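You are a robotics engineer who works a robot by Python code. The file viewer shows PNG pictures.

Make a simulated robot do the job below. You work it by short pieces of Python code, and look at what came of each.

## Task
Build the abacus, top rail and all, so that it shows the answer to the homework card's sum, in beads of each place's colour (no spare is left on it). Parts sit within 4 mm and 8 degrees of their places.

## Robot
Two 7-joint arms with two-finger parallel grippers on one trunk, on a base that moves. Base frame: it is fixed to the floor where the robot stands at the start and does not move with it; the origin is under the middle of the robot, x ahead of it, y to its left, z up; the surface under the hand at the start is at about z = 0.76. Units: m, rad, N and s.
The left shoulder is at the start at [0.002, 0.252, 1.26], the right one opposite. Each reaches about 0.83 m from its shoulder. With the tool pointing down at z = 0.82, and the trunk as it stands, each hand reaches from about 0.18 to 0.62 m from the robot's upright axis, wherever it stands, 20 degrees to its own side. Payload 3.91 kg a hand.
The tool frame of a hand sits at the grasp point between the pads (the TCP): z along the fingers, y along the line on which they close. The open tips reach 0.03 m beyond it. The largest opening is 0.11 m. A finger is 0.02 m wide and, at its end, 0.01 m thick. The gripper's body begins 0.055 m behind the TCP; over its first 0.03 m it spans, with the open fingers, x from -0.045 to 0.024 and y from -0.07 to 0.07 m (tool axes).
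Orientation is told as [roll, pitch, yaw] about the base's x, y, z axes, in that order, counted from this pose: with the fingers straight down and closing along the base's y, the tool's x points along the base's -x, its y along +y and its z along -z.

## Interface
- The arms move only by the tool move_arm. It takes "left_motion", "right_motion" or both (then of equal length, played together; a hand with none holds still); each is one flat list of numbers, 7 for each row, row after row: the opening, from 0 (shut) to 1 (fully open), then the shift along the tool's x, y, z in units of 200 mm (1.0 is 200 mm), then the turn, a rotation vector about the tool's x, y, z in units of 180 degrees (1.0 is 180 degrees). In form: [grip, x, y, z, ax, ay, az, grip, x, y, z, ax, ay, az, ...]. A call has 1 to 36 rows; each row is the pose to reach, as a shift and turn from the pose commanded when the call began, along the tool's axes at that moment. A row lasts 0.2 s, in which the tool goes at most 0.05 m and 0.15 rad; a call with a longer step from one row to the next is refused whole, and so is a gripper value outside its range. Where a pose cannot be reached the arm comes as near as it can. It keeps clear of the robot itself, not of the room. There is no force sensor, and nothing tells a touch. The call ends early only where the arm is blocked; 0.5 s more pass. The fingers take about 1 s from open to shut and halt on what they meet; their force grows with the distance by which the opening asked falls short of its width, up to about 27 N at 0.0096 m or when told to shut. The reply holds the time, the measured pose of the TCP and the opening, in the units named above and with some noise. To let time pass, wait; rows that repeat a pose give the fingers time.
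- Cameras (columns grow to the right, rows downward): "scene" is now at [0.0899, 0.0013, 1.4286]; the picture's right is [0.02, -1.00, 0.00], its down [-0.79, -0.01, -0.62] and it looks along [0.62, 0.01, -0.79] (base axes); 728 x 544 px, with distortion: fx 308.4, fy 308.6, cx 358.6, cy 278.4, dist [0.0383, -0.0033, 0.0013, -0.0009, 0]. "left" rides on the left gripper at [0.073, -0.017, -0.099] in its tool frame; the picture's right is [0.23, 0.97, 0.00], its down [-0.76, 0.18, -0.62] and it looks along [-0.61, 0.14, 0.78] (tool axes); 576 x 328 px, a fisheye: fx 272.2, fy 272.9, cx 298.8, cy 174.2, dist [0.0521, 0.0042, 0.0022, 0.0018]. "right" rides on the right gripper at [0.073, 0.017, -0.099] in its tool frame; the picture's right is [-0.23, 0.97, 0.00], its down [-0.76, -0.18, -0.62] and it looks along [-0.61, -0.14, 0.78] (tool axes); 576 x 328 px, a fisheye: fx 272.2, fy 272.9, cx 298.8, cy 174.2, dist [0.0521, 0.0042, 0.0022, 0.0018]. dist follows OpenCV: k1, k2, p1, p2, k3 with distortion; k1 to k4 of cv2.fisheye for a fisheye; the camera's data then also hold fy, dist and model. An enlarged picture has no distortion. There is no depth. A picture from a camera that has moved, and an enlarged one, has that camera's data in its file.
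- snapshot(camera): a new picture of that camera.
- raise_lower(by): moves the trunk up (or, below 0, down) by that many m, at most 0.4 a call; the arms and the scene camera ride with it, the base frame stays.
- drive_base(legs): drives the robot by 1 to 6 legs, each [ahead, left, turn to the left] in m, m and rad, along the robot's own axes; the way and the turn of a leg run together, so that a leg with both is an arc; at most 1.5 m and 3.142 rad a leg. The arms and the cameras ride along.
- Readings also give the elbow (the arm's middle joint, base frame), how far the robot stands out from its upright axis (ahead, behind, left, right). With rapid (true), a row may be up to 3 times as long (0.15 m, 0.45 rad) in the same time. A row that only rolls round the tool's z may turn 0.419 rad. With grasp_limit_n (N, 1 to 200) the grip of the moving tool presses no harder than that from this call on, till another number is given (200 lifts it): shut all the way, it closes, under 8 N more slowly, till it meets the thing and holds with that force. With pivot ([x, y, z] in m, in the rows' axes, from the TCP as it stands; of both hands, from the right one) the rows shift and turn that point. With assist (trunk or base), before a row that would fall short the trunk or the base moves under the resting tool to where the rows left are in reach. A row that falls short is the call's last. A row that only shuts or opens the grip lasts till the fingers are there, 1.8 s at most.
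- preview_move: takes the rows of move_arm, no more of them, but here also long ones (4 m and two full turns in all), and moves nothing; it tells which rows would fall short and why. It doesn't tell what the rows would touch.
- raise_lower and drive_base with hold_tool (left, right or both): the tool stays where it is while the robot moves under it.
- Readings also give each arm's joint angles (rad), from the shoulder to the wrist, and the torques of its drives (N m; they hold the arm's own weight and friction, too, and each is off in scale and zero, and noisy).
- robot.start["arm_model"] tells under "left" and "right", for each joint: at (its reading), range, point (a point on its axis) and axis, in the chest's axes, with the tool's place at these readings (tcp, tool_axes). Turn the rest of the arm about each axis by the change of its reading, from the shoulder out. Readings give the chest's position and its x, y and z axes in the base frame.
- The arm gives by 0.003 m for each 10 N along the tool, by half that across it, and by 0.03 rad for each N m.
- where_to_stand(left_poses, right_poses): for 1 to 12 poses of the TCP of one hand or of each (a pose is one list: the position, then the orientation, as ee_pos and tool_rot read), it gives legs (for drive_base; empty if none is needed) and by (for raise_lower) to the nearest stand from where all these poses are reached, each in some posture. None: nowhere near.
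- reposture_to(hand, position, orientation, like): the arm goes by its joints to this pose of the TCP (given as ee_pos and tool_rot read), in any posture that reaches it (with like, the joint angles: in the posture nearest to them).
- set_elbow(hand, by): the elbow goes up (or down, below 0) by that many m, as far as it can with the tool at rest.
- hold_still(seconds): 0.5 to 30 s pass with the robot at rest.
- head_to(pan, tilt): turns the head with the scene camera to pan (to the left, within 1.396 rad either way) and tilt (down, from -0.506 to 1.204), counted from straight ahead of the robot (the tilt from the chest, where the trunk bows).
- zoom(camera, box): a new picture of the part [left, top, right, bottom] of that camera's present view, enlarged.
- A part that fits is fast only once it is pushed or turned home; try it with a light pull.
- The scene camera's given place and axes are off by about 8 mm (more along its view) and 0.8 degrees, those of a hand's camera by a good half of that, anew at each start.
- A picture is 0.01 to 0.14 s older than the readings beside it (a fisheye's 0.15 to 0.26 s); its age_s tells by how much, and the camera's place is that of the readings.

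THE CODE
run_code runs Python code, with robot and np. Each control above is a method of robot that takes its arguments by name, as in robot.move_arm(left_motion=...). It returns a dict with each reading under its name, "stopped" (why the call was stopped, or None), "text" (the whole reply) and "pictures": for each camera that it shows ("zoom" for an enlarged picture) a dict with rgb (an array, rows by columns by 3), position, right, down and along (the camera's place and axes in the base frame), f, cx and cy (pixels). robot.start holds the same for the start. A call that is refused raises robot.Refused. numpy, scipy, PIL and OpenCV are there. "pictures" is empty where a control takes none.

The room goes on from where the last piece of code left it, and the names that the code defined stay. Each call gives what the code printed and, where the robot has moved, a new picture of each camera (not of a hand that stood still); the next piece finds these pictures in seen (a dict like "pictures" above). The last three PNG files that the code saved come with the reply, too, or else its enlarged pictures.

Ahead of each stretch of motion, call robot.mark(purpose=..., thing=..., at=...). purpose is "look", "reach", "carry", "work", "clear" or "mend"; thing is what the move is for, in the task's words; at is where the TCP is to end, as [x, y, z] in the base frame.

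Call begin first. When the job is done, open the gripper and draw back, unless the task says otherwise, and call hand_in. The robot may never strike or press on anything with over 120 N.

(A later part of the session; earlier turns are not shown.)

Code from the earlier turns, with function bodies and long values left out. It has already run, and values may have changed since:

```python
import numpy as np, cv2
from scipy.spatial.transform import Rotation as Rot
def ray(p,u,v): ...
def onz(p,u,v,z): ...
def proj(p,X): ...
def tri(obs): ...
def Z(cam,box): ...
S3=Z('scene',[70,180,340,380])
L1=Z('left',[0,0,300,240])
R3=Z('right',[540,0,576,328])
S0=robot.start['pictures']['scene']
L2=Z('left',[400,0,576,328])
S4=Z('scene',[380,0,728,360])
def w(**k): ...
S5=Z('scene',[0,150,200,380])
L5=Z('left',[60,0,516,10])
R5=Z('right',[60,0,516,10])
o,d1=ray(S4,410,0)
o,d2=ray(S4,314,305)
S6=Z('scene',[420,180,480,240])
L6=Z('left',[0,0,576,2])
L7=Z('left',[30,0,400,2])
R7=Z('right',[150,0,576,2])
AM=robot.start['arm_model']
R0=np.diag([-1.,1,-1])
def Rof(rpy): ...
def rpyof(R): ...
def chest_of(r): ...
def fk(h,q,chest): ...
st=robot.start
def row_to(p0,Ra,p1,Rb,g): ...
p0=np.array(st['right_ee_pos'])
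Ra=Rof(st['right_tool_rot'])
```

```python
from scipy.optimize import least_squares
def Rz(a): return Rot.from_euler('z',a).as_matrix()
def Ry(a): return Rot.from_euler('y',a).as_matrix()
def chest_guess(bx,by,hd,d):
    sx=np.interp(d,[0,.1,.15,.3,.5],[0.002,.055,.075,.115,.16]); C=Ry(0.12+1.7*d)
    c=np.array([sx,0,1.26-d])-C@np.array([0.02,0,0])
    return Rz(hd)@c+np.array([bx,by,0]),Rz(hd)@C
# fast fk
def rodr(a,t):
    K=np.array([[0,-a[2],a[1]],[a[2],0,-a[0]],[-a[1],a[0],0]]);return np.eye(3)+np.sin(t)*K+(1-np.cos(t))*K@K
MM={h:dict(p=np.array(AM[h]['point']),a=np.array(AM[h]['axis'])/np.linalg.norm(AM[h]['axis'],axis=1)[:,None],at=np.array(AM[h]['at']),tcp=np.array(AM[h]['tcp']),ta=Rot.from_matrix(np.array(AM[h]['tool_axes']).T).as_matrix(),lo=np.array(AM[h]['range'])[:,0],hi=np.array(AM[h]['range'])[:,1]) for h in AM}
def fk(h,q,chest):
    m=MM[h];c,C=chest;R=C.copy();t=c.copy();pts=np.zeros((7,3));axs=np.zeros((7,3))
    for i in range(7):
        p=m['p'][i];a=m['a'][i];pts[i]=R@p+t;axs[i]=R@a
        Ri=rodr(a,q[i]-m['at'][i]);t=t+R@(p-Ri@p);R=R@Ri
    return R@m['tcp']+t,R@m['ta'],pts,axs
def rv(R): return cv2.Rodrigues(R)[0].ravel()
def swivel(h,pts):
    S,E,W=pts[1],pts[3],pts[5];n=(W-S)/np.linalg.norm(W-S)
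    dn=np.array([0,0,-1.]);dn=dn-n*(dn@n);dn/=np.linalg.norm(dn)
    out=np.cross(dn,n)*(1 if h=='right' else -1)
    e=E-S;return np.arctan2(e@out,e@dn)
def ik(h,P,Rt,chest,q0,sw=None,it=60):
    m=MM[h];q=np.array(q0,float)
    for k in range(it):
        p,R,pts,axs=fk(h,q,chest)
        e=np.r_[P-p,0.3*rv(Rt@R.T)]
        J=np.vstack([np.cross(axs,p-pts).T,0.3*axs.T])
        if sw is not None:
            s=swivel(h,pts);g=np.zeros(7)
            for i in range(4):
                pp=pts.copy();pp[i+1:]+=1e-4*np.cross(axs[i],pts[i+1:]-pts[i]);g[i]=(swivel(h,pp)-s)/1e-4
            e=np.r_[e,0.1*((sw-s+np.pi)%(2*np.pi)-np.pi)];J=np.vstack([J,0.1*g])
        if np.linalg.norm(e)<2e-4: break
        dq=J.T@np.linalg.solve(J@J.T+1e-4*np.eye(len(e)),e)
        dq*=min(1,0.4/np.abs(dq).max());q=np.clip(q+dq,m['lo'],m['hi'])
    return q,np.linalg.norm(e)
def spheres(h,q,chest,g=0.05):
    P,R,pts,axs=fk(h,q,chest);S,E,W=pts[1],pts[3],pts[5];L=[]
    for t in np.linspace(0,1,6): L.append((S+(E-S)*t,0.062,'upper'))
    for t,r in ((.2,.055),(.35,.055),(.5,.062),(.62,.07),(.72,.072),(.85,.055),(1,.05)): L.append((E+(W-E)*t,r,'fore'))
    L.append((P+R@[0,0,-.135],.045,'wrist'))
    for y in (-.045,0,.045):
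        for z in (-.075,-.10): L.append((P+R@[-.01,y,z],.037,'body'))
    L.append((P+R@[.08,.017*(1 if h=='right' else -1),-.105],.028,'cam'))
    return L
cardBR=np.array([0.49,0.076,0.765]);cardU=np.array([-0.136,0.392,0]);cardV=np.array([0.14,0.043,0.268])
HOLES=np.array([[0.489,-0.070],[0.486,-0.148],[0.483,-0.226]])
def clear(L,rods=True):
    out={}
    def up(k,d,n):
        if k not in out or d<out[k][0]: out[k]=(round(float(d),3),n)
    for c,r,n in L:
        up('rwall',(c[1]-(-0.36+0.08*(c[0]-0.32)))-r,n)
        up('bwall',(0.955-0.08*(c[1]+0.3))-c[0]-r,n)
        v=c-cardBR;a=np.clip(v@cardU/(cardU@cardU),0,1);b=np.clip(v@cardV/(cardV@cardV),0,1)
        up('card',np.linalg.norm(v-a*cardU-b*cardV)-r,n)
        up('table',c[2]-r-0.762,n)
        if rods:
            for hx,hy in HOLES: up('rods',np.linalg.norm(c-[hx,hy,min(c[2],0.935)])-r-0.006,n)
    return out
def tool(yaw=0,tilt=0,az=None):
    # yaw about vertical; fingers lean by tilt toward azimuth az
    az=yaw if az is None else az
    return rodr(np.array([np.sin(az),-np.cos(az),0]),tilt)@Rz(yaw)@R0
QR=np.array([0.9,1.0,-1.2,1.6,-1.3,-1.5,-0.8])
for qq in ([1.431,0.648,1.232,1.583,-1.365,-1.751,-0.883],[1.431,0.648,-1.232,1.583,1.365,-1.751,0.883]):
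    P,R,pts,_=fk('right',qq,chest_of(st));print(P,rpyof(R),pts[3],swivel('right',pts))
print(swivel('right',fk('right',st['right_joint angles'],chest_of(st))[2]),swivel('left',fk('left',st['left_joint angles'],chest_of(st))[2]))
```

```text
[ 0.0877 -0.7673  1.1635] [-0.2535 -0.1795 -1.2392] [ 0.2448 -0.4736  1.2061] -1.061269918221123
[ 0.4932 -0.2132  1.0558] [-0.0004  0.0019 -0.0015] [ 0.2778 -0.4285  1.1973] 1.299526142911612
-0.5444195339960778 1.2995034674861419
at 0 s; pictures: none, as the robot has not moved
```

```python
QN=np.array([1.431,0.648,-1.232,1.583,1.365,-1.751,0.883])
def ev(h,P,Rt,chest,sw,rods=True,q0=QN):
    q,e=ik(h,np.array(P,float),Rt,chest,q0,sw)
    if e>2e-3: return None
    c=clear(spheres(h,q,chest),rods);m=MM[h]
    return q,c,float(np.min(np.minimum(q-m['lo'],m['hi']-q)))
def scan(name,h,P,Rt,chest,rods=True,sws=(0.6,0.9,1.2,1.5,1.8,2.1),skip=()):
    s=f'{name:10s}'
    for sw in sws:
        r=ev(h,P,Rt,chest,sw,rods)
        if r is None: s+='|      --         ';continue
        q,c,lm=r;c={k:v for k,v in c.items() if k!='table' or v[1] in('upper','fore')};c={k:v for k,v in c.items() if k not in skip or v[1] in ('upper','fore')};k=min(c,key=lambda k:c[k][0])
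        s+=f'|{k[:5]:5s}{c[k][0]*100:4.0f}{c[k][1][:2]} L{lm:.2f}'
    print(s)
D=np.radians
for stand in ((0.10,0.28,0.08,0.12),(0.14,0.30,0.08,0.10)):
    ch=chest_guess(*stand);print(stand,fk('right',QN,ch)[2][1])
    for tl in (0,15):
        scan(f'rod3 t{tl}','right',[0.801,0.036,0.885],tool(0,D(tl)),ch,False)
        scan(f'rod3up t{tl}','right',[0.801,0.036,0.95],tool(0,D(tl)),ch,False)
        for i in (0,2):
            scan(f'h{i} t{tl}','right',[*HOLES[i],0.89],tool(0,D(tl)),ch,False)
            scan(f'h{i}up t{tl}','right',[*HOLES[i],0.99],tool(0,D(tl)),ch,False)
    for n,p in dict(red1=(0.645,-0.03),red2=(0.74,-0.205),yel1=(0.603,-0.19),blue1=(0.65,-0.262),blue2=(0.869,-0.08),yel2=(0.876,-0.189),yel3=(0.75,0.158)).items():
        for tl in (0,25):
            scan(f'{n} t{tl}','right',[*p,0.793],tool(D(-20),D(tl)),ch)
```

```text
(0.1, 0.28, 0.08, 0.12) [0.1829 0.0338 1.14  ]
rod3 t0   |card    5fo L0.24|card    6fo L0.31|card    6fo L0.40|card    7fo L0.51|card    7fo L0.62|card    7fo L0.43
rod3up t0 |card    7fo L0.12|bwall   8bo L0.20|bwall   8bo L0.30|bwall   8bo L0.41|bwall   8bo L0.52|bwall   8bo L0.42
h0 t0     |      --         |      --         |rwall   4up L0.17|rwall   2up L0.26|rwall   2up L0.09|      --         
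h0up t0   |      --         |      --         |rwall   3up L0.05|rwall   1up L0.24|      --         |      --         
h2 t0     |      --         |      --         |rwall   3up L0.20|rwall   1up L0.45|rwall   1up L0.53|rwall   2up L0.53
h2up t0   |      --         |      --         |rwall   2up L0.07|rwall   1up L0.33|rwall   2up L0.52|rwall   4bo L0.49
rod3 t15  |card    4fo L0.33|card    5fo L0.43|card    6fo L0.56|card    7fo L0.72|card    7fo L0.73|card    7fo L0.38
rod3up t15|card    6fo L0.21|card    7ca L0.32|card    7ca L0.46|card    7ca L0.62|card    7ca L0.72|card    7ca L0.37
h0 t15    |      --         |rwall   8up L0.10|rwall   4up L0.10|rwall   1up L0.10|rwall   1up L0.10|      --         
h0up t15  |      --         |      --         |rwall   2up L0.08|rwall   1up L0.08|      --         |      --         
h2 t15    |      --         |rwall   4bo L0.21|rwall   4bo L0.40|rwall   2up L0.37|rwall   1up L0.40|rwall   2up L0.40
h2up t15  |      --         |rwall   4bo L0.05|rwall   2up L0.31|rwall   2up L0.38|rwall   3up L0.38|rwall   4bo L0.38
red1 t0   |rods   -5fo L0.07|rods   -3fo L0.21|rods   -1fo L0.40|rods    2fo L0.60|rods    4fo L0.73|card    6ca L0.28
red1 t25  |rods   -4fo L0.34|rods   -6fo L0.43|rods   -4fo L0.56|rods   -2fo L0.63|rods   -0fo L0.63|rods    2fo L0.21
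red2 t0   |rods    0fo L0.41|rods    1fo L0.47|rods    3fo L0.56|rwall   4bo L0.61|rwall   4bo L0.61|rwall   4bo L0.50
red2 t25  |rods   -4fo L0.63|rods   -2fo L0.72|rods   -1fo L0.85|rods    1fo L1.00|rods    3fo L0.88|rods    5fo L0.37
yel1 t0   |rods   -4fo L0.08|rods   -3fo L0.23|rods   -2fo L0.40|rods   -0fo L0.61|rods    1ca L0.82|rods    1ca L0.17
yel1 t25  |rods   -4fo L0.44|rods   -3fo L0.56|rods   -2fo L0.66|rods   -2ca L0.66|rods   -2ca L0.66|      --         
blue1 t0  |rods   -3fo L0.23|rods   -2fo L0.34|rwall  -1bo L0.47|rwall  -1bo L0.63|rwall  -1bo L0.79|rwall  -1bo L0.38
blue1 t25 |rods   -6fo L0.55|rods   -6fo L0.67|rods   -4fo L0.82|rods   -2fo L0.99|rods   -1fo L0.99|rwall   0bo L0.18
blue2 t0  |      --         |      --         |      --         |      --         |      --         |      --         
blue2 t25 |bwall   3bo L0.31|bwall   3bo L0.31|bwall   3bo L0.31|bwall   3bo L0.31|bwall   3bo L0.31|bwall   3bo L0.31
yel2 t0   |      --         |      --         |      --         |      --         |      --         |      --         
yel2 t25  |      --         |      --         |      --         |      --         |      --         |      --         
yel3 t0   |card   -4fo L0.30|card   -3fo L0.39|card   -3fo L0.51|card   -3fo L0.64|card   -3fo L0.69|card   -3fo L0.42
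yel3 t25  |card   -7fo L0.42|card   -7fo L0.49|card   -6fo L0.59|card   -6fo L0.72|card   -6fo L0.68|card   -6fo L0.37
(0.14, 0.3, 0.08, 0.1) [0.215  0.0532 1.16  ]
rod3 t0   |card    5fo L0.16|card    6fo L0.26|card    7fo L0.39|bwall   8bo L0.53|bwall   8bo L0.67|bwall   8bo L0.40
rod3up t0 |card    7fo L0.03|bwall   8bo L0.14|bwall   8bo L0.28|bwall   8bo L0.43|bwall   8bo L0.58|bwall   8bo L0.38
h0 t0     |      --         |      --         |rwall   6up L0.19|rwall   3up L0.19|      --         |      --         
h0up t0   |      --         |      --         |rwall   4up L0.06|rwall   2up L0.16|      --         |      --         
h2 t0     |      --         |      --         |rwall   4bo L0.22|rwall   4up L0.44|rwall   3up L0.51|rwall   4up L0.51
h2up t0   |      --         |      --         |rwall   4up L0.09|rwall   3up L0.35|rwall   4up L0.48|rwall   4bo L0.48
rod3 t15  |card    4fo L0.29|card    6fo L0.41|card    6fo L0.56|card    7fo L0.73|card    8fo L0.72|card    8fo L0.34
rod3up t15|card    6fo L0.16|card    7ca L0.29|card    7ca L0.45|card    7ca L0.63|card    7ca L0.69|card    7ca L0.32
h0 t15    |      --         |table  11up L0.05|rwall   6up L0.05|rwall   3up L0.05|rwall   2up L0.05|rwall   4up L0.05
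h0up t15  |      --         |      --         |rwall   4up L0.00|rwall   3up L0.00|rwall   3up L0.00|      --         
h2 t15    |rwall   4bo L0.02|rwall   4bo L0.24|rwall   4bo L0.39|rwall   4bo L0.29|rwall   4up L0.39|rwall   4bo L0.39
h2up t15  |      --         |rwall   4bo L0.07|rwall   4bo L0.34|rwall   4bo L0.35|rwall   4bo L0.35|rwall   4bo L0.35
red1 t0   |rods   -5fo L0.08|rods   -3fo L0.23|rods   -0fo L0.42|rods    2fo L0.63|rods    5fo L0.75|card    6ca L0.25
red1 t25  |rods   -4fo L0.38|rods   -5fo L0.47|rods   -4fo L0.56|rods   -2fo L0.56|rods   -0fo L0.56|rods    2fo L0.18
red2 t0   |rods   -0fo L0.37|rods    1fo L0.45|rods    3fo L0.56|rwall   4bo L0.67|rwall   4bo L0.78|rwall   4bo L0.50
red2 t25  |rods   -4fo L0.64|rods   -2fo L0.74|rods   -0fo L0.87|rods    2fo L1.02|rods    4fo L0.97|rwall   5bo L0.38
yel1 t0   |rods   -4fo L0.10|rods   -3fo L0.25|rods   -2fo L0.43|rods   -0fo L0.63|rods    1ca L0.85|rods    1ca L0.16
yel1 t25  |rods   -4fo L0.49|rods   -3fo L0.61|rods   -2fo L0.63|rods   -2ca L0.63|rods   -2ca L0.63|      --         
blue1 t0  |rods   -3fo L0.24|rods   -2fo L0.35|rwall  -1bo L0.49|rwall  -1bo L0.66|rwall  -1bo L0.83|rwall  -1bo L0.41
blue1 t25 |rods   -6fo L0.58|rods   -5fo L0.71|rods   -4fo L0.86|rods   -2fo L0.97|rods   -1fo L0.97|rwall   0bo L0.22
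blue2 t0  |      --         |      --         |      --         |      --         |      --         |      --         
blue2 t25 |rods   -1up L0.69|rods    0up L0.69|rods    3up L0.69|bwall   3bo L0.69|bwall   3bo L0.69|bwall   3bo L0.48
yel2 t0   |      --         |      --         |      --         |      --         |      --         |      --         
yel2 t25  |      --         |      --         |      --         |      --         |      --         |      --         
yel3 t0   |card   -4fo L0.26|card   -2fo L0.37|card   -2fo L0.50|card   -2fo L0.66|card   -2fo L0.71|card   -2fo L0.39
yel3 t25  |card   -7fo L0.41|card   -6fo L0.47|card   -5fo L0.57|card   -5fo L0.71|card   -6fo L0.65|card   -6fo L0.35
at 0 s; pictures: none, as the robot has not moved
```

```python
BE=dict(red1=(0.645,-0.03),red2=(0.74,-0.205),red3=(0.843,0.135),yel1=(0.603,-0.19),blue1=(0.65,-0.262),blue2=(0.869,-0.08),yel2=(0.876,-0.189),yel3=(0.75,0.158))
for stand in ((0.10,0.02,-0.5,0.10),(0.14,0.03,-0.2,0.10)):
    ch=chest_guess(*stand);print(stand,fk('left',QN,ch)[2][1],fk('right',QN,ch)[2][1])
    yw=D(-60)
    for tl in (0,):
        scan(f'rod1 t{tl}','left',[0.723,0.03,0.885],tool(yw,D(tl)),ch,False)
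        scan(f'rod3 t{tl}','left',[0.801,0.036,0.885],tool(yw,D(tl)),ch,False)
        scan(f'rod3up t{tl}','left',[0.801,0.036,0.95],tool(yw,D(tl)),ch,False)
        for i in (0,2):
            scan(f'h{i} t{tl}','left',[*HOLES[i],0.89],tool(yw,D(tl)),ch,False)
            scan(f'h{i}up t{tl}','left',[*HOLES[i],0.99],tool(yw,D(tl)),ch,False)
    for n,p in BE.items():
        for tl in (0,25):
            scan(f'{n} t{tl}','left',[*p,0.793],tool(D(-80),D(tl),D(-50)),ch)
    scan('rail','left',[0.735,0.44,0.793],tool(D(-72)),ch)
```

```text
(0.1, 0.02, -0.5, 0.1) [0.2691 0.2148 1.16  ] [ 0.0275 -0.2275  1.16  ]
rod1 t0   |      --         |card   -6up L0.10|card   -5up L0.29|card   -0fo L0.50|card    2fo L0.68|card    3fo L0.28
rod3 t0   |card   -5up L0.09|card   -5up L0.21|card   -3up L0.35|card    1up L0.52|bwall   4bo L0.69|bwall   4bo L0.36
rod3up t0 |      --         |card   -4up L0.09|card   -0up L0.25|bwall   4bo L0.42|bwall   4bo L0.60|bwall   4bo L0.32
h0 t0     |      --         |      --         |card   -5up L0.21|card    0up L0.40|card    7fo L0.40|card   11fo L0.36
h0up t0   |      --         |      --         |card   -2up L0.08|card    6up L0.35|card   13up L0.37|card   16bo L0.37
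h2 t0     |      --         |card    3up L0.09|card    2up L0.28|card    4up L0.50|rwall   6bo L0.51|rwall   6bo L0.43
h2up t0   |      --         |      --         |card    5up L0.14|rwall   6bo L0.36|rwall   6bo L0.53|rwall   6bo L0.47
red1 t0   |card   -4fo L0.09|card   -5fo L0.24|card   -6fo L0.42|card   -5fo L0.63|card   -4fo L0.66|card   -1fo L0.32
red1 t25  |card   -4fo L0.49|card   -5fo L0.61|card   -6up L0.61|card   -6fo L0.61|card   -5fo L0.61|card   -4fo L0.24
red2 t0   |      --         |      --         |      --         |      --         |      --         |      --         
red2 t25  |card    0up L0.52|card   -1up L0.62|card   -2up L0.68|card   -1up L0.71|card    1up L0.68|card    4fo L0.39
red3 t0   |card   -5up L0.35|card   -6up L0.44|card   -6up L0.55|card   -3up L0.67|bwall  -1bo L0.80|bwall  -1bo L0.46
red3 t25  |card   -5up L0.64|card   -6up L0.78|card   -6up L0.94|card   -5up L1.11|card   -0up L0.90|bwall   1bo L0.41
yel1 t0   |rods   -0fo L0.21|card    0up L0.33|card   -0up L0.48|card    0up L0.64|card    3up L0.61|rods    4bo L0.38
yel1 t25  |rods   -3fo L0.52|card   -3up L0.62|card   -4up L0.76|card   -3up L0.82|card    1up L0.60|rods    1bo L0.33
blue1 t0  |rwall   2bo L0.18|rwall   2bo L0.23|rwall   2bo L0.25|rwall   2bo L0.26|rwall   2bo L0.25|rwall   2bo L0.21
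blue1 t25 |rods   -1fo L0.43|card    1up L0.53|card    0up L0.58|card    1up L0.59|card    3up L0.56|rwall   4bo L0.37
blue2 t0  |      --         |      --         |      --         |      --         |      --         |      --         
blue2 t25 |card   -5fo L0.60|card   -5fo L0.60|card   -5fo L0.60|card   -5fo L0.60|card   -4fo L0.60|card   -2fo L0.46
yel2 t0   |      --         |      --         |      --         |      --         |      --         |      --         
yel2 t25  |      --         |      --         |      --         |      --         |      --         |      --         
yel3 t0   |card   -5up L0.14|card   -5up L0.28|card   -6up L0.45|card   -4up L0.64|card    1fo L0.82|card    2fo L0.31
yel3 t25  |card   -5fo L0.52|card   -5fo L0.69|card   -5fo L0.83|card   -5fo L0.83|card   -2fo L0.83|card   -0fo L0.23
rail      |card   -4fo L0.20|card   -5fo L0.32|card   -5fo L0.47|card   -4fo L0.65|card   -1fo L0.83|card    2fo L0.25
(0.14, 0.03, -0.2, 0.1) [0.244 0.266 1.16 ] [ 0.1438 -0.2279  1.16  ]
rod1 t0   |card   -6fo L0.02|card   -5fo L0.16|card   -4up L0.33|card   -0fo L0.51|card    1fo L0.70|card    2fo L0.42
rod3 t0   |card   -4fo L0.21|card   -3fo L0.30|card   -1up L0.41|card    2up L0.53|card    3fo L0.60|card    4fo L0.44
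rod3up t0 |card   -1up L0.09|card   -1up L0.18|card    2up L0.30|bwall   4bo L0.43|bwall   4bo L0.57|bwall   4bo L0.46
h0 t0     |      --         |card   -2up L0.01|card   -3up L0.24|card    1up L0.48|card    8up L0.53|card   11fo L0.44
h0up t0   |      --         |      --         |card   -0up L0.10|card    6up L0.35|card   13up L0.56|card   16bo L0.50
h2 t0     |      --         |rwall   6bo L0.06|rwall   6bo L0.09|rwall   6bo L0.10|rwall   6bo L0.07|rwall   6bo L0.01
h2up t0   |      --         |rwall   6bo L0.01|rwall   6bo L0.07|rwall   6bo L0.10|rwall   6bo L0.10|rwall   6bo L0.06
red1 t0   |card   -4fo L0.16|card   -4fo L0.29|card   -5fo L0.46|card   -4fo L0.64|card   -4fo L0.62|card   -1fo L0.37
red1 t25  |card   -4fo L0.53|card   -5fo L0.66|card   -5fo L0.79|card   -5fo L0.79|card   -5fo L0.59|card   -4fo L0.31
red2 t0   |      --         |      --         |      --         |      --         |      --         |      --         
red2 t25  |rods    5fo L0.06|card    5fo L0.10|card    5fo L0.12|card    5fo L0.12|card    6fo L0.11|card    6fo L0.07
red3 t0   |card   -4fo L0.40|card   -4fo L0.40|card   -4fo L0.39|card   -3fo L0.39|card   -2fo L0.39|card   -1fo L0.39
red3 t25  |card   -5up L0.71|card   -5up L0.83|card   -5up L0.93|card   -4up L0.97|card   -1up L0.75|bwall   1bo L0.41
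yel1 t0   |rods   -0fo L0.06|rods    1fo L0.12|rods    2fo L0.14|rods    4fo L0.14|rods    4bo L0.11|rods    4bo L0.05
yel1 t25  |rods   -3fo L0.29|rods   -2fo L0.36|card   -1up L0.40|card    0up L0.38|rods    1bo L0.33|rods    1bo L0.24
blue1 t0  |      --         |      --         |      --         |      --         |      --         |      --         
blue1 t25 |rods   -1fo L0.02|rods    0fo L0.06|rods    1fo L0.08|rods    2fo L0.08|rods    3fo L0.05|      --         
blue2 t0  |      --         |      --         |      --         |      --         |      --         |      --         
blue2 t25 |      --         |      --         |      --         |      --         |      --         |      --         
yel2 t0   |      --         |      --         |      --         |      --         |      --         |      --         
yel2 t25  |      --         |      --         |      --         |      --         |      --         |      --         
yel3 t0   |card   -4up L0.20|card   -5up L0.32|card   -5up L0.47|card   -4up L0.65|card    0fo L0.71|card    2fo L0.37
yel3 t25  |card   -5fo L0.56|card   -4fo L0.72|card   -4up L0.90|card   -4fo L0.95|card   -1fo L0.72|card   -0fo L0.32
rail      |card   -4fo L0.21|card   -4fo L0.33|card   -4fo L0.48|card   -4fo L0.65|card   -1fo L0.83|card    3fo L0.36
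at 0 s; pictures: none, as the robot has not moved
```

```python
CMD={h:[np.array(st[h+'_ee_pos']),Rof(st[h+'_tool_rot']),1.0] for h in ('left','right')}
LAST=st; LOG=[]
def sync(r,hs=('left','right')):
    for h in hs: CMD[h][0]=np.array(r[h+'_ee_pos']);CMD[h][1]=Rof(r[h+'_tool_rot'])
def show(r,hs=('left','right')):
    global LAST; LAST=r
    print('t',r['t'],'stopped',r['stopped'],'base',r['robot x, y, heading'],'chest',r['chest position'])
    for h in hs:
        P=np.array(r[h+'_ee_pos']);R=Rof(r[h+'_tool_rot']);q=r[h+'_joint angles']
        pts=fk(h,q,chest_of(r))[2]
        print(h,P,'rpy',np.degrees(r[h+'_tool_rot']).round(1),'err mm',((P-CMD[h][0])*1000).round(1),'deg',np.degrees(rv(R@CMD[h][1].T)).round(2),'w',r[h+'_grip_width'])
        print('   q',q,'elbow',r[h+'_elbow'],'sw %.2f'%swivel(h,pts),'tq',r[h+'_joint torques'])
from scipy.ndimage import gaussian_filter1d
def plan(h,wps,v=0.04,w=0.13,blend=0.02,n=None,start=None):
    """wps: list of (P,R,grip) (None keeps). Smooth path with rounded corners and eased ends; list of (P,R,g) rows."""
    K=[tuple(start or CMD[h])]
    for P,R,g in wps: K.append((K[-1][0] if P is None else np.array(P,float),K[-1][1] if R is None else R,K[-1][2] if g is None else g))
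    Ps,Qs,Gs=[K[0][0]],[Rot.from_matrix(K[0][1]).as_quat()],[K[0][2]]
    for a,b in zip(K[:-1],K[1:]):
        r=rv(b[1]@a[1].T) if np.trace(b[1]@a[1].T)>-0.99 else Rot.from_matrix(b[1]@a[1].T).as_rotvec()
        m=max(2,int(np.ceil(max(np.linalg.norm(b[0]-a[0])/v,np.linalg.norm(r)/w)*40)))
        for t in np.linspace(0,1,m+1)[1:]:
            Ps.append(a[0]+(b[0]-a[0])*t);qq=(Rot.from_rotvec(r*t)*Rot.from_matrix(a[1])).as_quat()
            Qs.append(qq if qq@Qs[-1]>0 else -qq);Gs.append(a[2]+(b[2]-a[2])*t)
    A=np.c_[np.array(Ps),np.array(Qs),np.array(Gs)]
    sg=max(1,blend/v*40);pad=int(2.0*sg)
    A=np.r_[np.repeat(A[:1],pad,0),A,np.repeat(A[-1:],pad,0)];end=A[-1].copy()
    A=gaussian_filter1d(A,sg,axis=0,mode='nearest',truncate=2.0);A[-1]=end
    N=n or max(1,int(np.ceil((len(A)-1)/40)))
    idx=np.linspace(0,len(A)-1,N+1)[1:];out=[]
    for i in idx:
        a=np.array([np.interp(i,np.arange(len(A)),A[:,k]) for k in range(8)])
        out.append((a[:3],Rot.from_quat(a[3:7]).as_matrix(),float(np.clip(a[7],0,1))))
    return out
def flat(h,rows):
    f=[]
    for P,R,g in rows: f+=row_to(CMD[h][0],CMD[h][1],P,R,g)
    return [float(x) for x in f]
def run(left=None,right=None,quiet=False,**kw):
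    global LAST
    rs={h:r for h,r in (('left',left),('right',right)) if r is not None}
    n=max(len(r) for r in rs.values())
    for h in rs: rs[h]=list(rs[h])+[rs[h][-1]]*(n-len(rs[h]))
    for i in range(0,n,36):
        r=robot.move_arm(**{h+'_motion':flat(h,rs[h][i:i+36]) for h in rs},**kw)
        for h in rs: CMD[h]=list(rs[h][i:i+36][-1])
        LAST=r;LOG.append(r)
        short=[k for k in r if 'short' in k or 'block' in k]
        if r['stopped'] or short:
            print('!!',r['text']);break
    if not quiet: show(r,tuple(rs))
    return r
def prev(h,rows):
    print(robot.preview_move(**{h+'_motion':flat(h,rows[:36])})['text'])
rows=plan('left',[([0.48,0.214,1.12],tool(D(-15)),None),([0.47,0.20,1.21],tool(D(-72)),0.6)])
print(len(rows));prev('left',rows)
robot.mark(purpose='reach',thing='top rail (hand rises over the homework card)',at=[0.47,0.20,1.21])
r=run(left=rows);print(r['text'])
```

```text
12
every row is in reach
t 3.0 stopped None base [0.0019, 0.0016, 0.002] chest [-0.0179, 0.0018, 1.2627]
left [0.471  0.2005 1.212 ] rpy [  0.2  -0.2 -72.3] err mm [1.  0.5 2. ] deg [-0.11 -0.22 -0.31] w 0.0655
   q [1.888, 0.646, -1.436, 1.587, 1.738, -1.819, -0.286] elbow [0.2801, 0.4268, 1.321] sw 1.49 tq [16.49, 0.77, 7.46, -0.53, 0.0, -0.24, -0.07]
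t: 3.0
left_ee_pos: [0.471, 0.2005, 1.212]
left_tool_rot: [0.003, -0.003, -1.262]
left_grip_width: 0.0655
left_joint angles: [1.888, 0.646, -1.436, 1.587, 1.738, -1.819, -0.286]
left_joint torques: [16.49, 0.77, 7.46, -0.53, 0.0, -0.24, -0.07]
left_elbow: [0.2801, 0.4268, 1.321]
right_ee_pos: [0.5384, -0.2606, 0.9906]
right_tool_rot: [0.001, 0.001, 0.001]
right_grip_width: 0.1099
right_joint angles: [0.984, -0.298, 0.466, 1.319, -0.602, -2.009, -0.387]
right_joint torques: [20.71, -1.22, -3.03, 4.9, 0.02, 0.03, 0.15]
right_elbow: [0.2637, -0.1656, 1.0717]
left joints allow a turn about the tool's z of: [2.618, -3.316]
trunk travel left (down, up): [-0.514, 0.0]
robot x, y, heading: [0.0019, 0.0016, 0.002]
stands out: [0.588, 0.28, 0.5, 0.33]
chest position: [-0.0179, 0.0018, 1.2627]
chest axes: [[0.993, 0.0, -0.1181], [0.0, 1.0, 0.0], [0.1181, 0.0, 0.993]]
head pan, tilt: [0.016, 0.904]
at 3 s; pictures: scene, left
```

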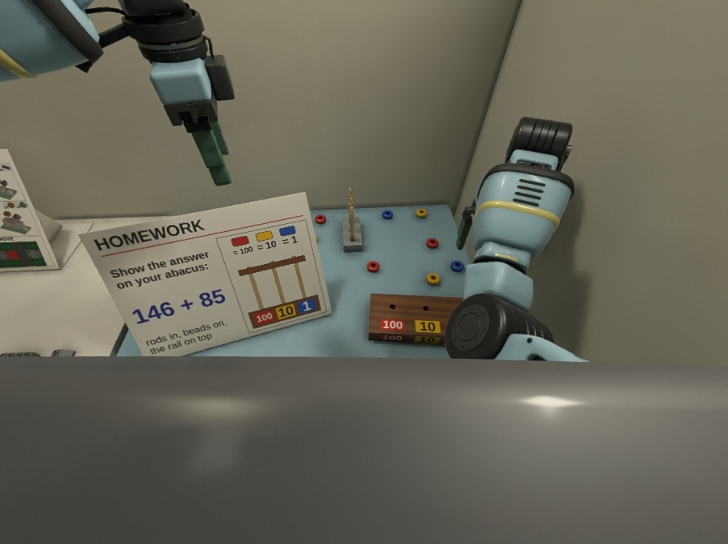

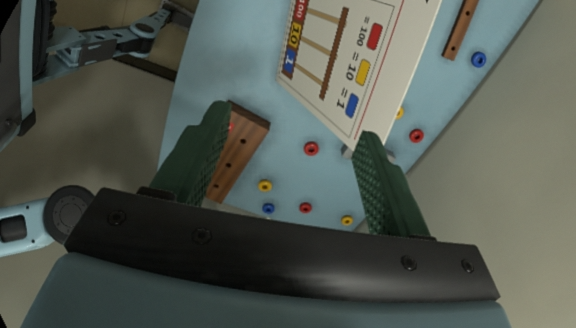

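```python
A1=Z('left',[0,0,576,2]); A2=Z('left',[380,0,540,60]); A3=Z('left',[20,0,260,200])
for p in (A1,A2,A3): print(p['f'],p['cx'],p['cy'],p['position'])
```

```text
149.0 319.3 319.3 [0.4324 0.2656 1.3108]
566.4 -182.9 689.2 [0.4324 0.2656 1.3108]
360.5 627.6 459.1 [0.4324 0.2656 1.3108]
at 3 s; pictures: 055_zoom.png, 056_zoom.png, 057_zoom.png
```

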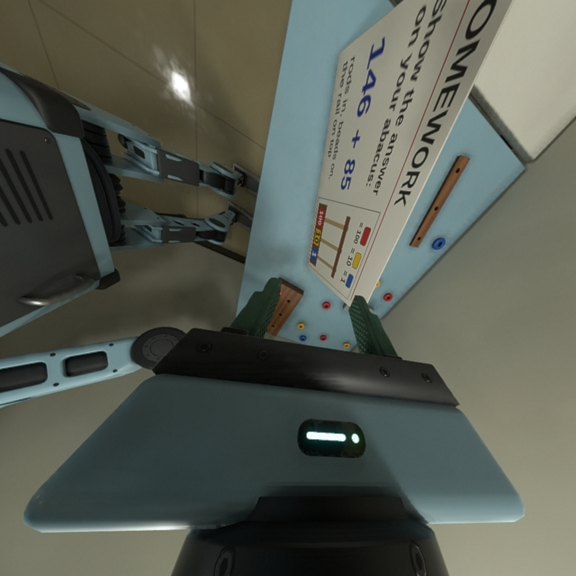

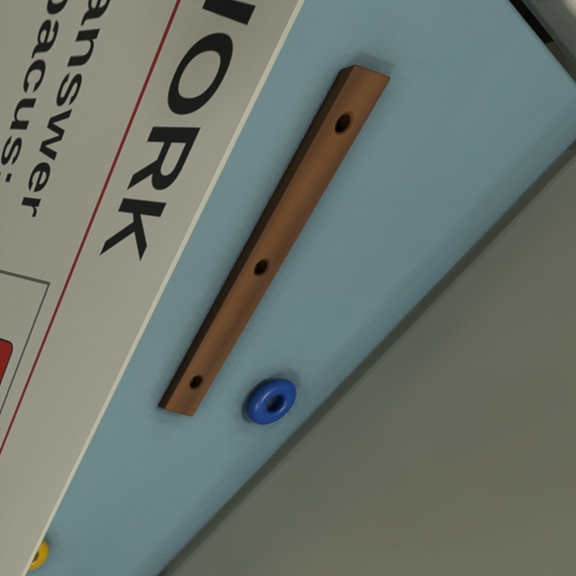

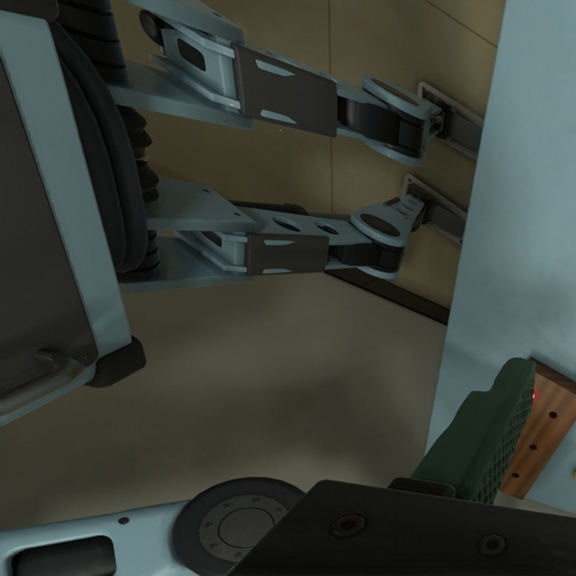

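```python
def ony(p,u,v,y):
    o,d=ray(p,u,v); return o+d*(y-o[1])/d[1]
for n,(u,v,y) in dict(kneeR=(385,272,-0.11),kneeL=(400,130,0.11),thighR=(255,255,-0.11),thighL=(240,85,0.11),hipR=(140,262,-0.11),torsoR=(140,350,-0.15),torsoRb=(140,350,-0.18),torsoMid=(90,190,0),waist=(147,240,-0.08),toeR=(465,235,-0.11)).items(): print(n,ony(A3,u,v,y))
print('torsoL',ony(A1,53,128,0.15),ony(A1,88,122,0.15))
for u,v in ((344,123),(261,267),(195.5,382)): print('rail hole',onz(A2,u,v,0.778))
for u,v in ((355,65),(390,77),(191,415),(165,410)): print('rail corner',onz(A2,u,v,0.778))
print('blue3',onz(A2,274,402,.778),tri([(A2,274,402),(R3,479,294)]),tri([(A2,195.5,382),(R3,510,248)]))
print('card TR',tri([(S3,626,33),(A1,348,306)]))
print('card top edge',onz(A2,303,0,1.03),onz(A2,22,575,1.03))
print('table far-left',onz(A1,526,168,.762),'far edge',onz(A2,157,575,.762))
A4=Z('left',[230,100,440,240])
```

```text
kneeR [ 0.105  -0.11    0.5311]
kneeL [0.0627 0.11   0.46  ]
thighR [-0.001  -0.11    0.6898]
thighL [0.0284 0.11   0.7435]
hipR [-0.0275 -0.11    0.8224]
torsoR [ 0.0443 -0.15    0.918 ]
torsoRb [ 0.0163 -0.18    0.8897]
torsoMid [0.0158 0.     0.8973]
waist [-0.0206 -0.08    0.8171]
toeR [ 0.0935 -0.11    0.0541]
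torsoL [0.0961 0.15   1.0025] [0.0324 0.15   0.8937]
rail hole [0.7042 0.499  0.778 ]
rail hole [0.7288 0.4235 0.778 ]
rail hole [0.754  0.3482 0.778 ]
rail corner [0.6835 0.5174 0.778 ]
rail corner [0.7083 0.5262 0.778 ]
rail corner [0.773  0.3298 0.778 ]
rail corner [0.7503 0.3208 0.778 ]
blue3 [0.8251 0.373  0.778 ] (array([0.8293, 0.373 , 0.7769]), [0.0028, 0.0028]) (array([0.7559, 0.3479, 0.7791]), [0.0022, 0.0022])
card TR (array([0.5952, 0.1272, 1.0388]), [0.0192, 0.0192])
card top edge [0.5358 0.3976 1.03  ] [0.6027 0.1998 1.03  ]
table far-left [0.8601 0.5998 0.762 ] far edge [0.8889 0.2112 0.762 ]
at 3 s; pictures: 058_zoom.png
```

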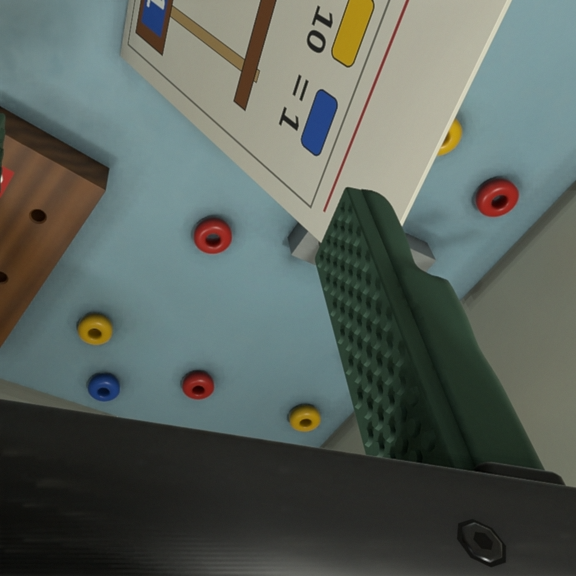

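```python
rows=plan('left',[([0.215,0.36,1.17],None,None)])
print(len(rows));prev('left',rows)
robot.mark(purpose='look',thing='room for the knees under the table',at=[0.215,0.36,1.17])
r=run(left=rows)
B1=Z('left',[0,0,576,2]);B2=Z('left',[150,0,420,2])
```

```text
10
every row is in reach
t 5.4 stopped None base [0.0019, 0.0016, 0.002] chest [-0.0175, 0.0017, 1.2626]
left [0.2157 0.3607 1.1706] rpy [  0.1  -0.1 -72.1] err mm [0.7 0.7 0.6] deg [-0.04 -0.07 -0.14] w 0.0655
   q [1.845, 1.59, -1.29, 2.501, 1.927, -1.827, -0.302] elbow [0.0232, 0.5833, 1.2687] sw 1.38 tq [4.09, 0.15, 5.16, -1.68, 0.07, -0.28, -0.11]
at 5 s; pictures: scene, left, 061_zoom.png, 062_zoom.png
```

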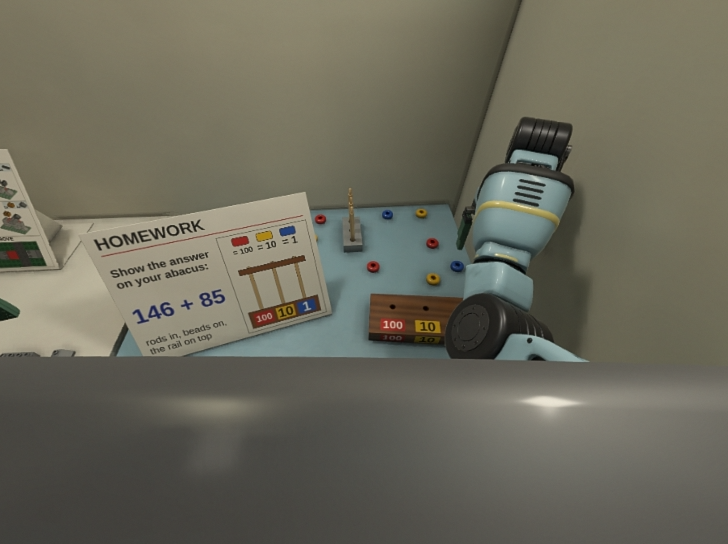

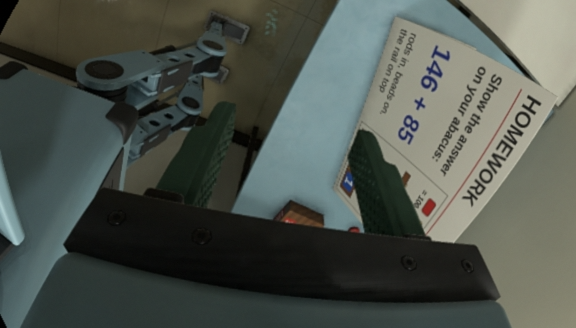

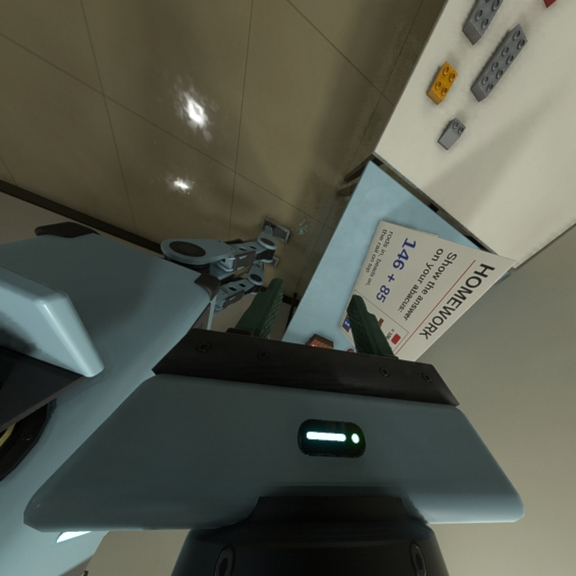

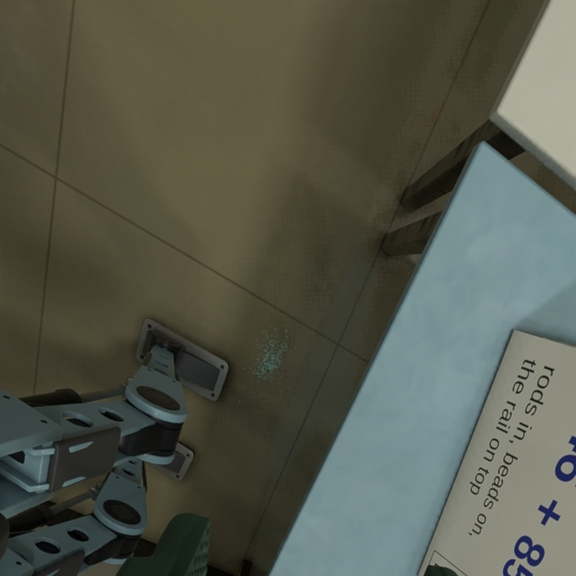

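```python
print('leg',onz(B2,381,254,0),onz(B2,386,235,0),'white leg',onz(B2,404,210,0),onz(B2,402,194,0),'right leg',onz(B2,246,562,0))
print('corner',onz(B2,480,141,.762),onz(B2,270,575,.762),'white',onz(B2,490,116,.762))
print('foot',onz(B2,229,362,0.01),onz(B2,215,401,0.01),onz(B2,146,318,0.01),onz(B2,193,450,0.01))
print('knee',ony(B2,187,412,0.16),ony(B2,187,412,0.14),onz(B2,187,412,0.5),onz(B2,179,455,0.5))
print('hip',ony(B1,190,247,0.16),'torso',ony(B1,213,277,0.15))
print('elephant',onz(S0,60,268,.762),onz(S0,8,149,1.0),onz(S0,8,149,1.03))
B3=Z('left',[160,60,280,200])
```

```text
leg [0.2743 0.5063 0.    ] [0.2657 0.5359 0.    ] white leg [0.2743 0.5849 0.    ] [0.2569 0.6014 0.    ] right leg [ 0.342  -0.2912  0.    ]
corner [0.2416 0.5478 0.762 ] [0.2763 0.1368 0.762 ] white [0.2391 0.561  0.762 ]
foot [0.0841 0.1671 0.01  ] [0.0885 0.0744 0.01  ] [-0.1069  0.1504  0.01  ] [ 0.0849 -0.0611  0.01  ]
knee [0.0879 0.16   0.4542] [0.0811 0.14   0.3924] [0.0929 0.1748 0.5   ] [0.1047 0.109  0.5   ]
hip [-0.0699  0.16    0.8327] torso [0.0227 0.15   0.9001]
elephant [0.6395 0.8268 0.762 ] [0.823  0.8801 1.    ] [0.7717 0.8186 1.03  ]
at 5 s; pictures: 064_zoom.png
```

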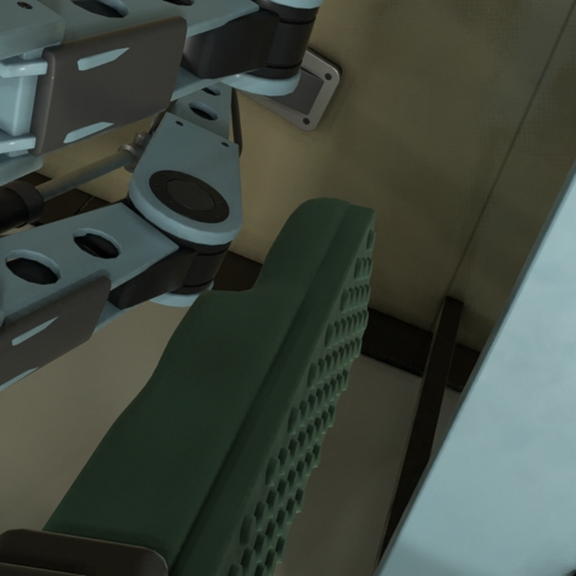

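```python
print('skirting foot',onz(B3,366,320,0),onz(B3,478,351,0),onz(B3,232,252,0))
print('skirting top',onz(B3,360,351,0.08),onz(B3,465,393,0.08),onz(B3,360,351,0.1),onz(B3,465,393,0.1))
print('leg',onz(B3,446,297,0),onz(B3,463,300,0))
print('A3 skirting',onz(A3,350,268,0),onz(A3,450,308,0),onz(A3,327,274,0.08),onz(A3,447,324,0.08))
# wall corner
o,d=ray(S6,500,0);o2,d2=ray(S6,399,337);print(o,d[1]/d[0],d2[1]/d2[0])
o,d=ray(A4,325,444);o2,d2=ray(A4,355,415);print(o,d[1]/d[0],d2[1]/d2[0])
o,d=ray(L1,160,575);o2,d2=ray(L1,244,511);print(o,d[1]/d[0],d2[1]/d2[0])
print('table far right',tri([(S6,348,219),(A4,318,447)]))
print('yel2',tri([(S6,107,285),(A4,304,421)]),onz(A4,304,421,.778))
for n,uv in dict(red1=(213,238),yel1=(95,332),blue1=(103,390),red2=(197,388),red3=(499,201),h100=(38,215)).items(): print(n,onz(A4,*uv,.778 if n[0]!='h' else .806))
```

```text
skirting foot [ 0.2494 -0.3817  0.    ] [ 0.4125 -0.3454  0.    ] [ 0.049  -0.3765  0.    ]
skirting top [ 0.2566 -0.3813  0.08  ] [ 0.4128 -0.3699  0.08  ] [ 0.2552 -0.3678  0.1   ] [ 0.4089 -0.3565  0.1   ]
leg [ 0.3333 -0.2878  0.    ] [ 0.3562 -0.2797  0.    ]
A3 skirting [-0.2178 -0.412   0.    ] [ 0.0938 -0.371   0.    ] [-0.2374 -0.4258  0.08  ] [ 0.1188 -0.3897  0.08  ]
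[0.0899 0.0013 1.4286] -0.3775006870205738 -0.37920193489569687
[0.4324 0.2656 1.3108] -0.9677859688301982 -0.8514116910330257
[0.42   0.1982 1.1551] -0.9811599660201108 -0.9629548349408089
table far right (array([ 1.0116, -0.3086,  0.6844]), [0.0175, 0.0175])
yel2 (array([ 0.8734, -0.1859,  0.7761]), [0.006, 0.006]) [ 0.865  -0.1782  0.778 ]
red1 [ 0.6392 -0.0202  0.778 ]
yel1 [ 0.5974 -0.1799  0.778 ]
blue1 [ 0.6432 -0.2517  0.778 ]
red2 [ 0.7307 -0.1956  0.778 ]
red3 [0.836  0.1437 0.778 ]
h100 [ 0.4875 -0.0624  0.806 ]
at 5 s; pictures: none, as the robot has not moved
```

```python
robot.mark(purpose='reach',thing='first rod (step away from the wall)',at=[0.54,-0.06,0.99])
r=robot.drive_base(legs=[[0,0.20,0]]);sync(r);show(r)
ch=chest_of(r);q0=np.array(r['right_joint angles'])
for P,Rt,sw in (([0.50,-0.11,1.08],tool(0,D(15)),1.3),):
    q1,e=ik('right',np.array(P),Rt,ch,QN,sw);print(q1,e)
    for t in np.linspace(0,1,9):
        q=q0+(q1-q0)*t;p,R,pts,_=fk('right',q,ch);print(p,np.degrees(rpyof(R)).round(0),pts[3],clear(spheres('right',q,ch),False))
```

```text
t 7.8 stopped None base [-0.0008, 0.2004, 0.001] chest [-0.0182, 0.1987, 1.2627]
left [0.2176 0.5605 1.1721] rpy [  0.1   0.1 -72.1] err mm [0. 0. 0.] deg [0. 0. 0.] w 0.0655
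   q [1.845, 1.588, -1.29, 2.499, 1.927, -1.827, -0.3] elbow [0.0229, 0.7864, 1.2732] sw 1.38 tq [4.48, -0.06, 4.95, -1.63, -0.03, -0.27, -0.06]
right [ 0.5385 -0.0602  0.9891] rpy [0.1 0.1 0.1] err mm [0. 0. 0.] deg [0. 0. 0.] w 0.1099
   q [0.984, -0.298, 0.466, 1.319, -0.602, -2.009, -0.387] elbow [0.2656, 0.0338, 1.0715] sw -0.55 tq [20.77, -1.23, -2.93, 5.1, 0.08, 0.0, 0.13]
[ 1.3645  0.9197 -1.1207  1.7674  1.2278 -1.6032  0.7621] 1.7060920433180565e-06
[ 0.5375 -0.0622  0.9888] [ 0.  0. -0.] [0.2642 0.0315 1.0718] {'rwall': (0.198, 'body'), 'bwall': (0.347, 'body'), 'card': (0.122, 'body'), 'table': (0.248, 'upper')}
[ 0.582  -0.0904  1.0623] [ -3. -15.  -2.] [ 0.2807 -0.0128  1.0811] {'rwall': (0.172, 'body'), 'bwall': (0.322, 'body'), 'card': (0.16, 'body'), 'table': (0.257, 'upper')}
[ 0.6083 -0.0998  1.1296] [ -6. -27.  -1.] [ 0.2914 -0.0575  1.094 ] {'rwall': (0.166, 'body'), 'bwall': (0.312, 'body'), 'card': (0.2, 'body'), 'table': (0.27, 'upper')}
[ 0.6191 -0.0941  1.179 ] [ -8. -36.   3.] [ 0.2959 -0.1021  1.1097] {'rwall': (0.172, 'body'), 'bwall': (0.312, 'body'), 'card': (0.228, 'body'), 'table': (0.286, 'upper')}
[ 0.6176 -0.0813  1.2028] [-10. -40.   8.] [ 0.2938 -0.1459  1.1273] {'rwall': (0.154, 'upper'), 'bwall': (0.32, 'body'), 'card': (0.239, 'body'), 'table': (0.303, 'upper')}
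[ 0.6058 -0.071   1.199 ] [-10. -39.  11.] [ 0.285  -0.1885  1.146 ] {'rwall': (0.112, 'upper'), 'bwall': (0.334, 'body'), 'card': (0.235, 'body'), 'table': (0.322, 'upper')}
[ 0.5837 -0.071   1.1715] [ -8. -34.  11.] [ 0.2692 -0.2292  1.165 ] {'rwall': (0.073, 'upper'), 'bwall': (0.349, 'body'), 'card': (0.223, 'body'), 'table': (0.341, 'upper')}
[ 0.5491 -0.0847  1.1285] [ -4. -26.   7.] [ 0.2466 -0.2672  1.1837] {'rwall': (0.037, 'upper'), 'bwall': (0.375, 'body'), 'card': (0.215, 'body'), 'table': (0.36, 'upper')}
[ 0.5  -0.11  1.08] [  0. -15.   0.] [ 0.2171 -0.3017  1.2011] {'rwall': (0.005, 'upper'), 'bwall': (0.409, 'body'), 'card': (0.224, 'body'), 'table': (0.356, 'body')}
at 8 s; pictures: scene, right, left
```

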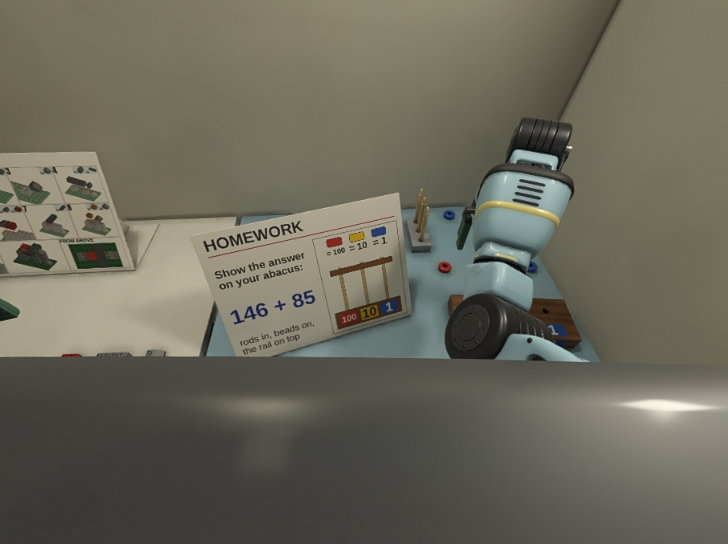

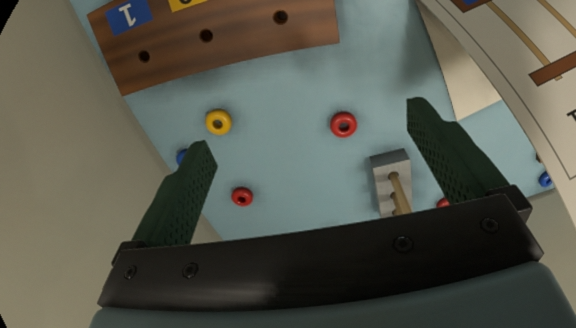

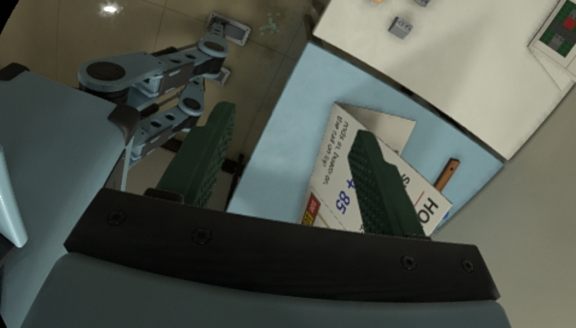

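```python
C1=Z('right',[90,0,350,130]);C2=Z('right',[170,90,430,230]);C3=Z('scene',[395,180,475,280])
for P,Rt,sw in (([0.50,-0.09,1.06],tool(D(5),D(15)),0.85),([0.52,-0.09,1.06],tool(D(5),D(15)),0.85)):
    q1,e=ik('right',np.array(P),Rt,ch,QN,sw);print(q1,e)
    for t in np.linspace(0,1,5):
        q=q0+(q1-q0)*t;p,R,pts,_=fk('right',q,ch);print(p,np.degrees(rpyof(R)).round(0),pts[3],clear(spheres('right',q,ch),False))
```

```text
[ 0.974   0.6654 -0.5779  1.7733  0.9043 -1.8808  0.533 ] 0.0001848818157702485
[ 0.5375 -0.0622  0.9888] [ 0.  0. -0.] [0.2642 0.0315 1.0718] {'rwall': (0.198, 'body'), 'bwall': (0.347, 'body'), 'card': (0.122, 'body'), 'table': (0.248, 'upper')}
[ 0.5751 -0.1066  1.0582] [ -1. -16.  -5.] [ 0.2734 -0.0404  1.0662] {'rwall': (0.155, 'body'), 'bwall': (0.331, 'body'), 'card': (0.176, 'body'), 'table': (0.242, 'upper')}
[ 0.5824 -0.1122  1.1044] [ -2. -26.  -2.] [ 0.2693 -0.1124  1.0693] {'rwall': (0.15, 'body'), 'bwall': (0.338, 'body'), 'card': (0.205, 'body'), 'table': (0.245, 'upper')}
[ 0.5588 -0.0973  1.1042] [ -2. -26.   2.] [ 0.2525 -0.1818  1.0808] {'rwall': (0.122, 'upper'), 'bwall': (0.364, 'body'), 'card': (0.205, 'body'), 'table': (0.257, 'upper')}
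[ 0.4999 -0.09    1.0601] [ -0. -15.   5.] [ 0.2232 -0.2458  1.1006] {'rwall': (0.06, 'upper'), 'bwall': (0.411, 'body'), 'card': (0.204, 'body'), 'table': (0.277, 'upper')}
[ 1.0204  0.6395 -0.6071  1.684   0.8929 -1.8526  0.4975] 0.00012367228997899632
[ 0.5375 -0.0622  0.9888] [ 0.  0. -0.] [0.2642 0.0315 1.0718] {'rwall': (0.198, 'body'), 'bwall': (0.347, 'body'), 'card': (0.122, 'body'), 'table': (0.248, 'upper')}
[ 0.5792 -0.1008  1.0589] [ -2. -16.  -3.] [ 0.2755 -0.038   1.0695] {'rwall': (0.161, 'body'), 'bwall': (0.327, 'body'), 'card': (0.17, 'body'), 'table': (0.246, 'upper')}
[ 0.5905 -0.1047  1.1041] [ -2. -26.  -1.] [ 0.2743 -0.1078  1.075 ] {'rwall': (0.157, 'body'), 'bwall': (0.33, 'body'), 'card': (0.196, 'body'), 'table': (0.251, 'upper')}
[ 0.5718 -0.0925  1.1033] [ -2. -25.   4.] [ 0.2605 -0.1753  1.0878] {'rwall': (0.127, 'upper'), 'bwall': (0.351, 'body'), 'card': (0.196, 'body'), 'table': (0.264, 'upper')}
[ 0.5199 -0.09    1.0601] [ -0. -15.   5.] [ 0.2342 -0.2381  1.1074] {'rwall': (0.067, 'upper'), 'bwall': (0.391, 'body'), 'card': (0.193, 'body'), 'table': (0.283, 'upper')}
at 8 s; pictures: 067_zoom.png, 068_zoom.png, 069_zoom.png
```

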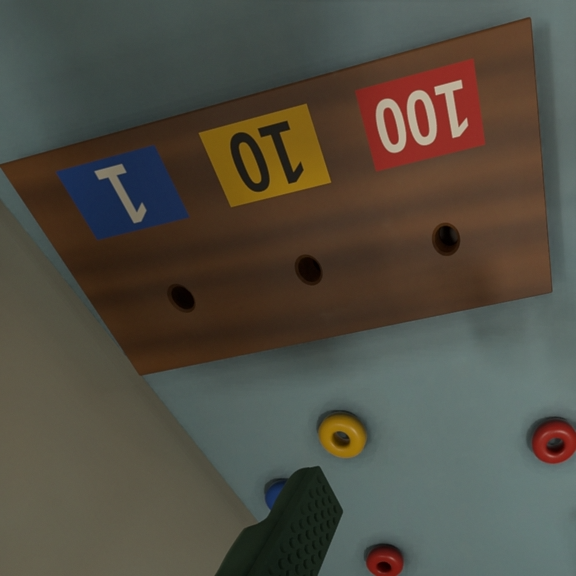

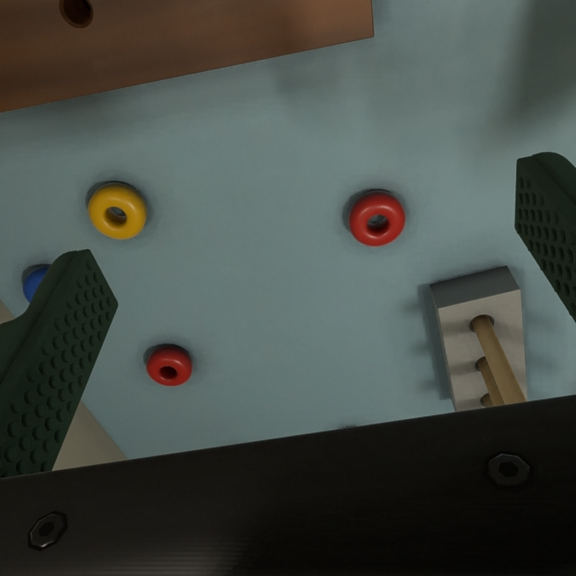

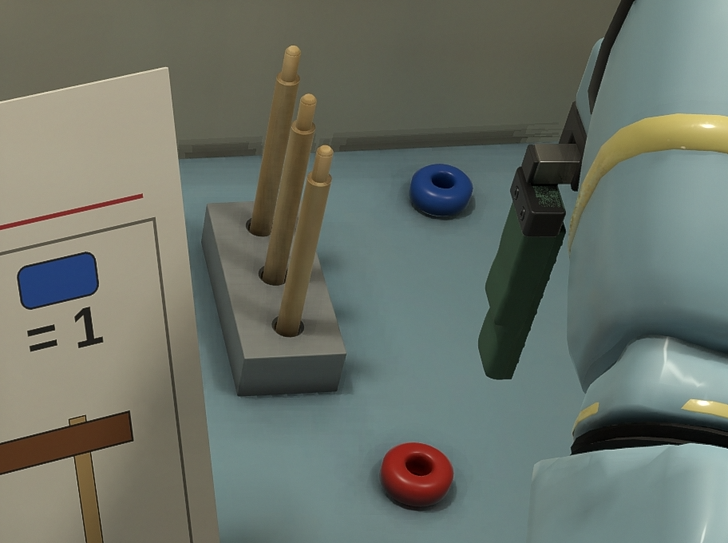

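```python
def campic(cam):
    r=robot.snapshot(camera=cam);return r['pictures'][cam],r
def ZP(cam,X,size=60,pic=None):
    pic=pic or campic(cam)[0];u,v=proj(pic,X);H,W=pic['rgb'].shape[:2]
    hs=size/2;hv=hs*(0.747 if cam=='scene' else 1)
    box=[max(0,u-hs),max(0,v-hv),min(W,u+hs),min(H,v+hv)]
    if box[3]<=box[1]+1: box[1],box[3]=(0,2) if v<0 else (H-2,H)
    return Z(cam,[float(b) for b in box])
pic,r=campic('right');print(r['text']);print(pic['position'],pic['along'],campic('right')[0]['position'],campic('right')[0]['along'])
HC=[ZP('right',[*h,0.806],50,pic) for h in HOLES]
print([(p['f'],p['position'],p['along']) for p in HC])
```

```text
taken
[ 0.4654 -0.0435  1.0886] [ 0.6051 -0.1417 -0.7834] [ 0.4654 -0.0435  1.0886] [ 0.6051 -0.1417 -0.7834]
[(2148.7, array([ 0.4654, -0.0435,  1.0886]), array([ 0.6051, -0.1417, -0.7834])), (2148.7, array([ 0.4654, -0.0435,  1.0886]), array([ 0.6051, -0.1417, -0.7834])), (1911.1, array([ 0.4654, -0.0435,  1.0886]), array([ 0.6051, -0.1417, -0.7834]))]
at 8 s; pictures: 073_zoom.png, 074_zoom.png, 075_zoom.png
```

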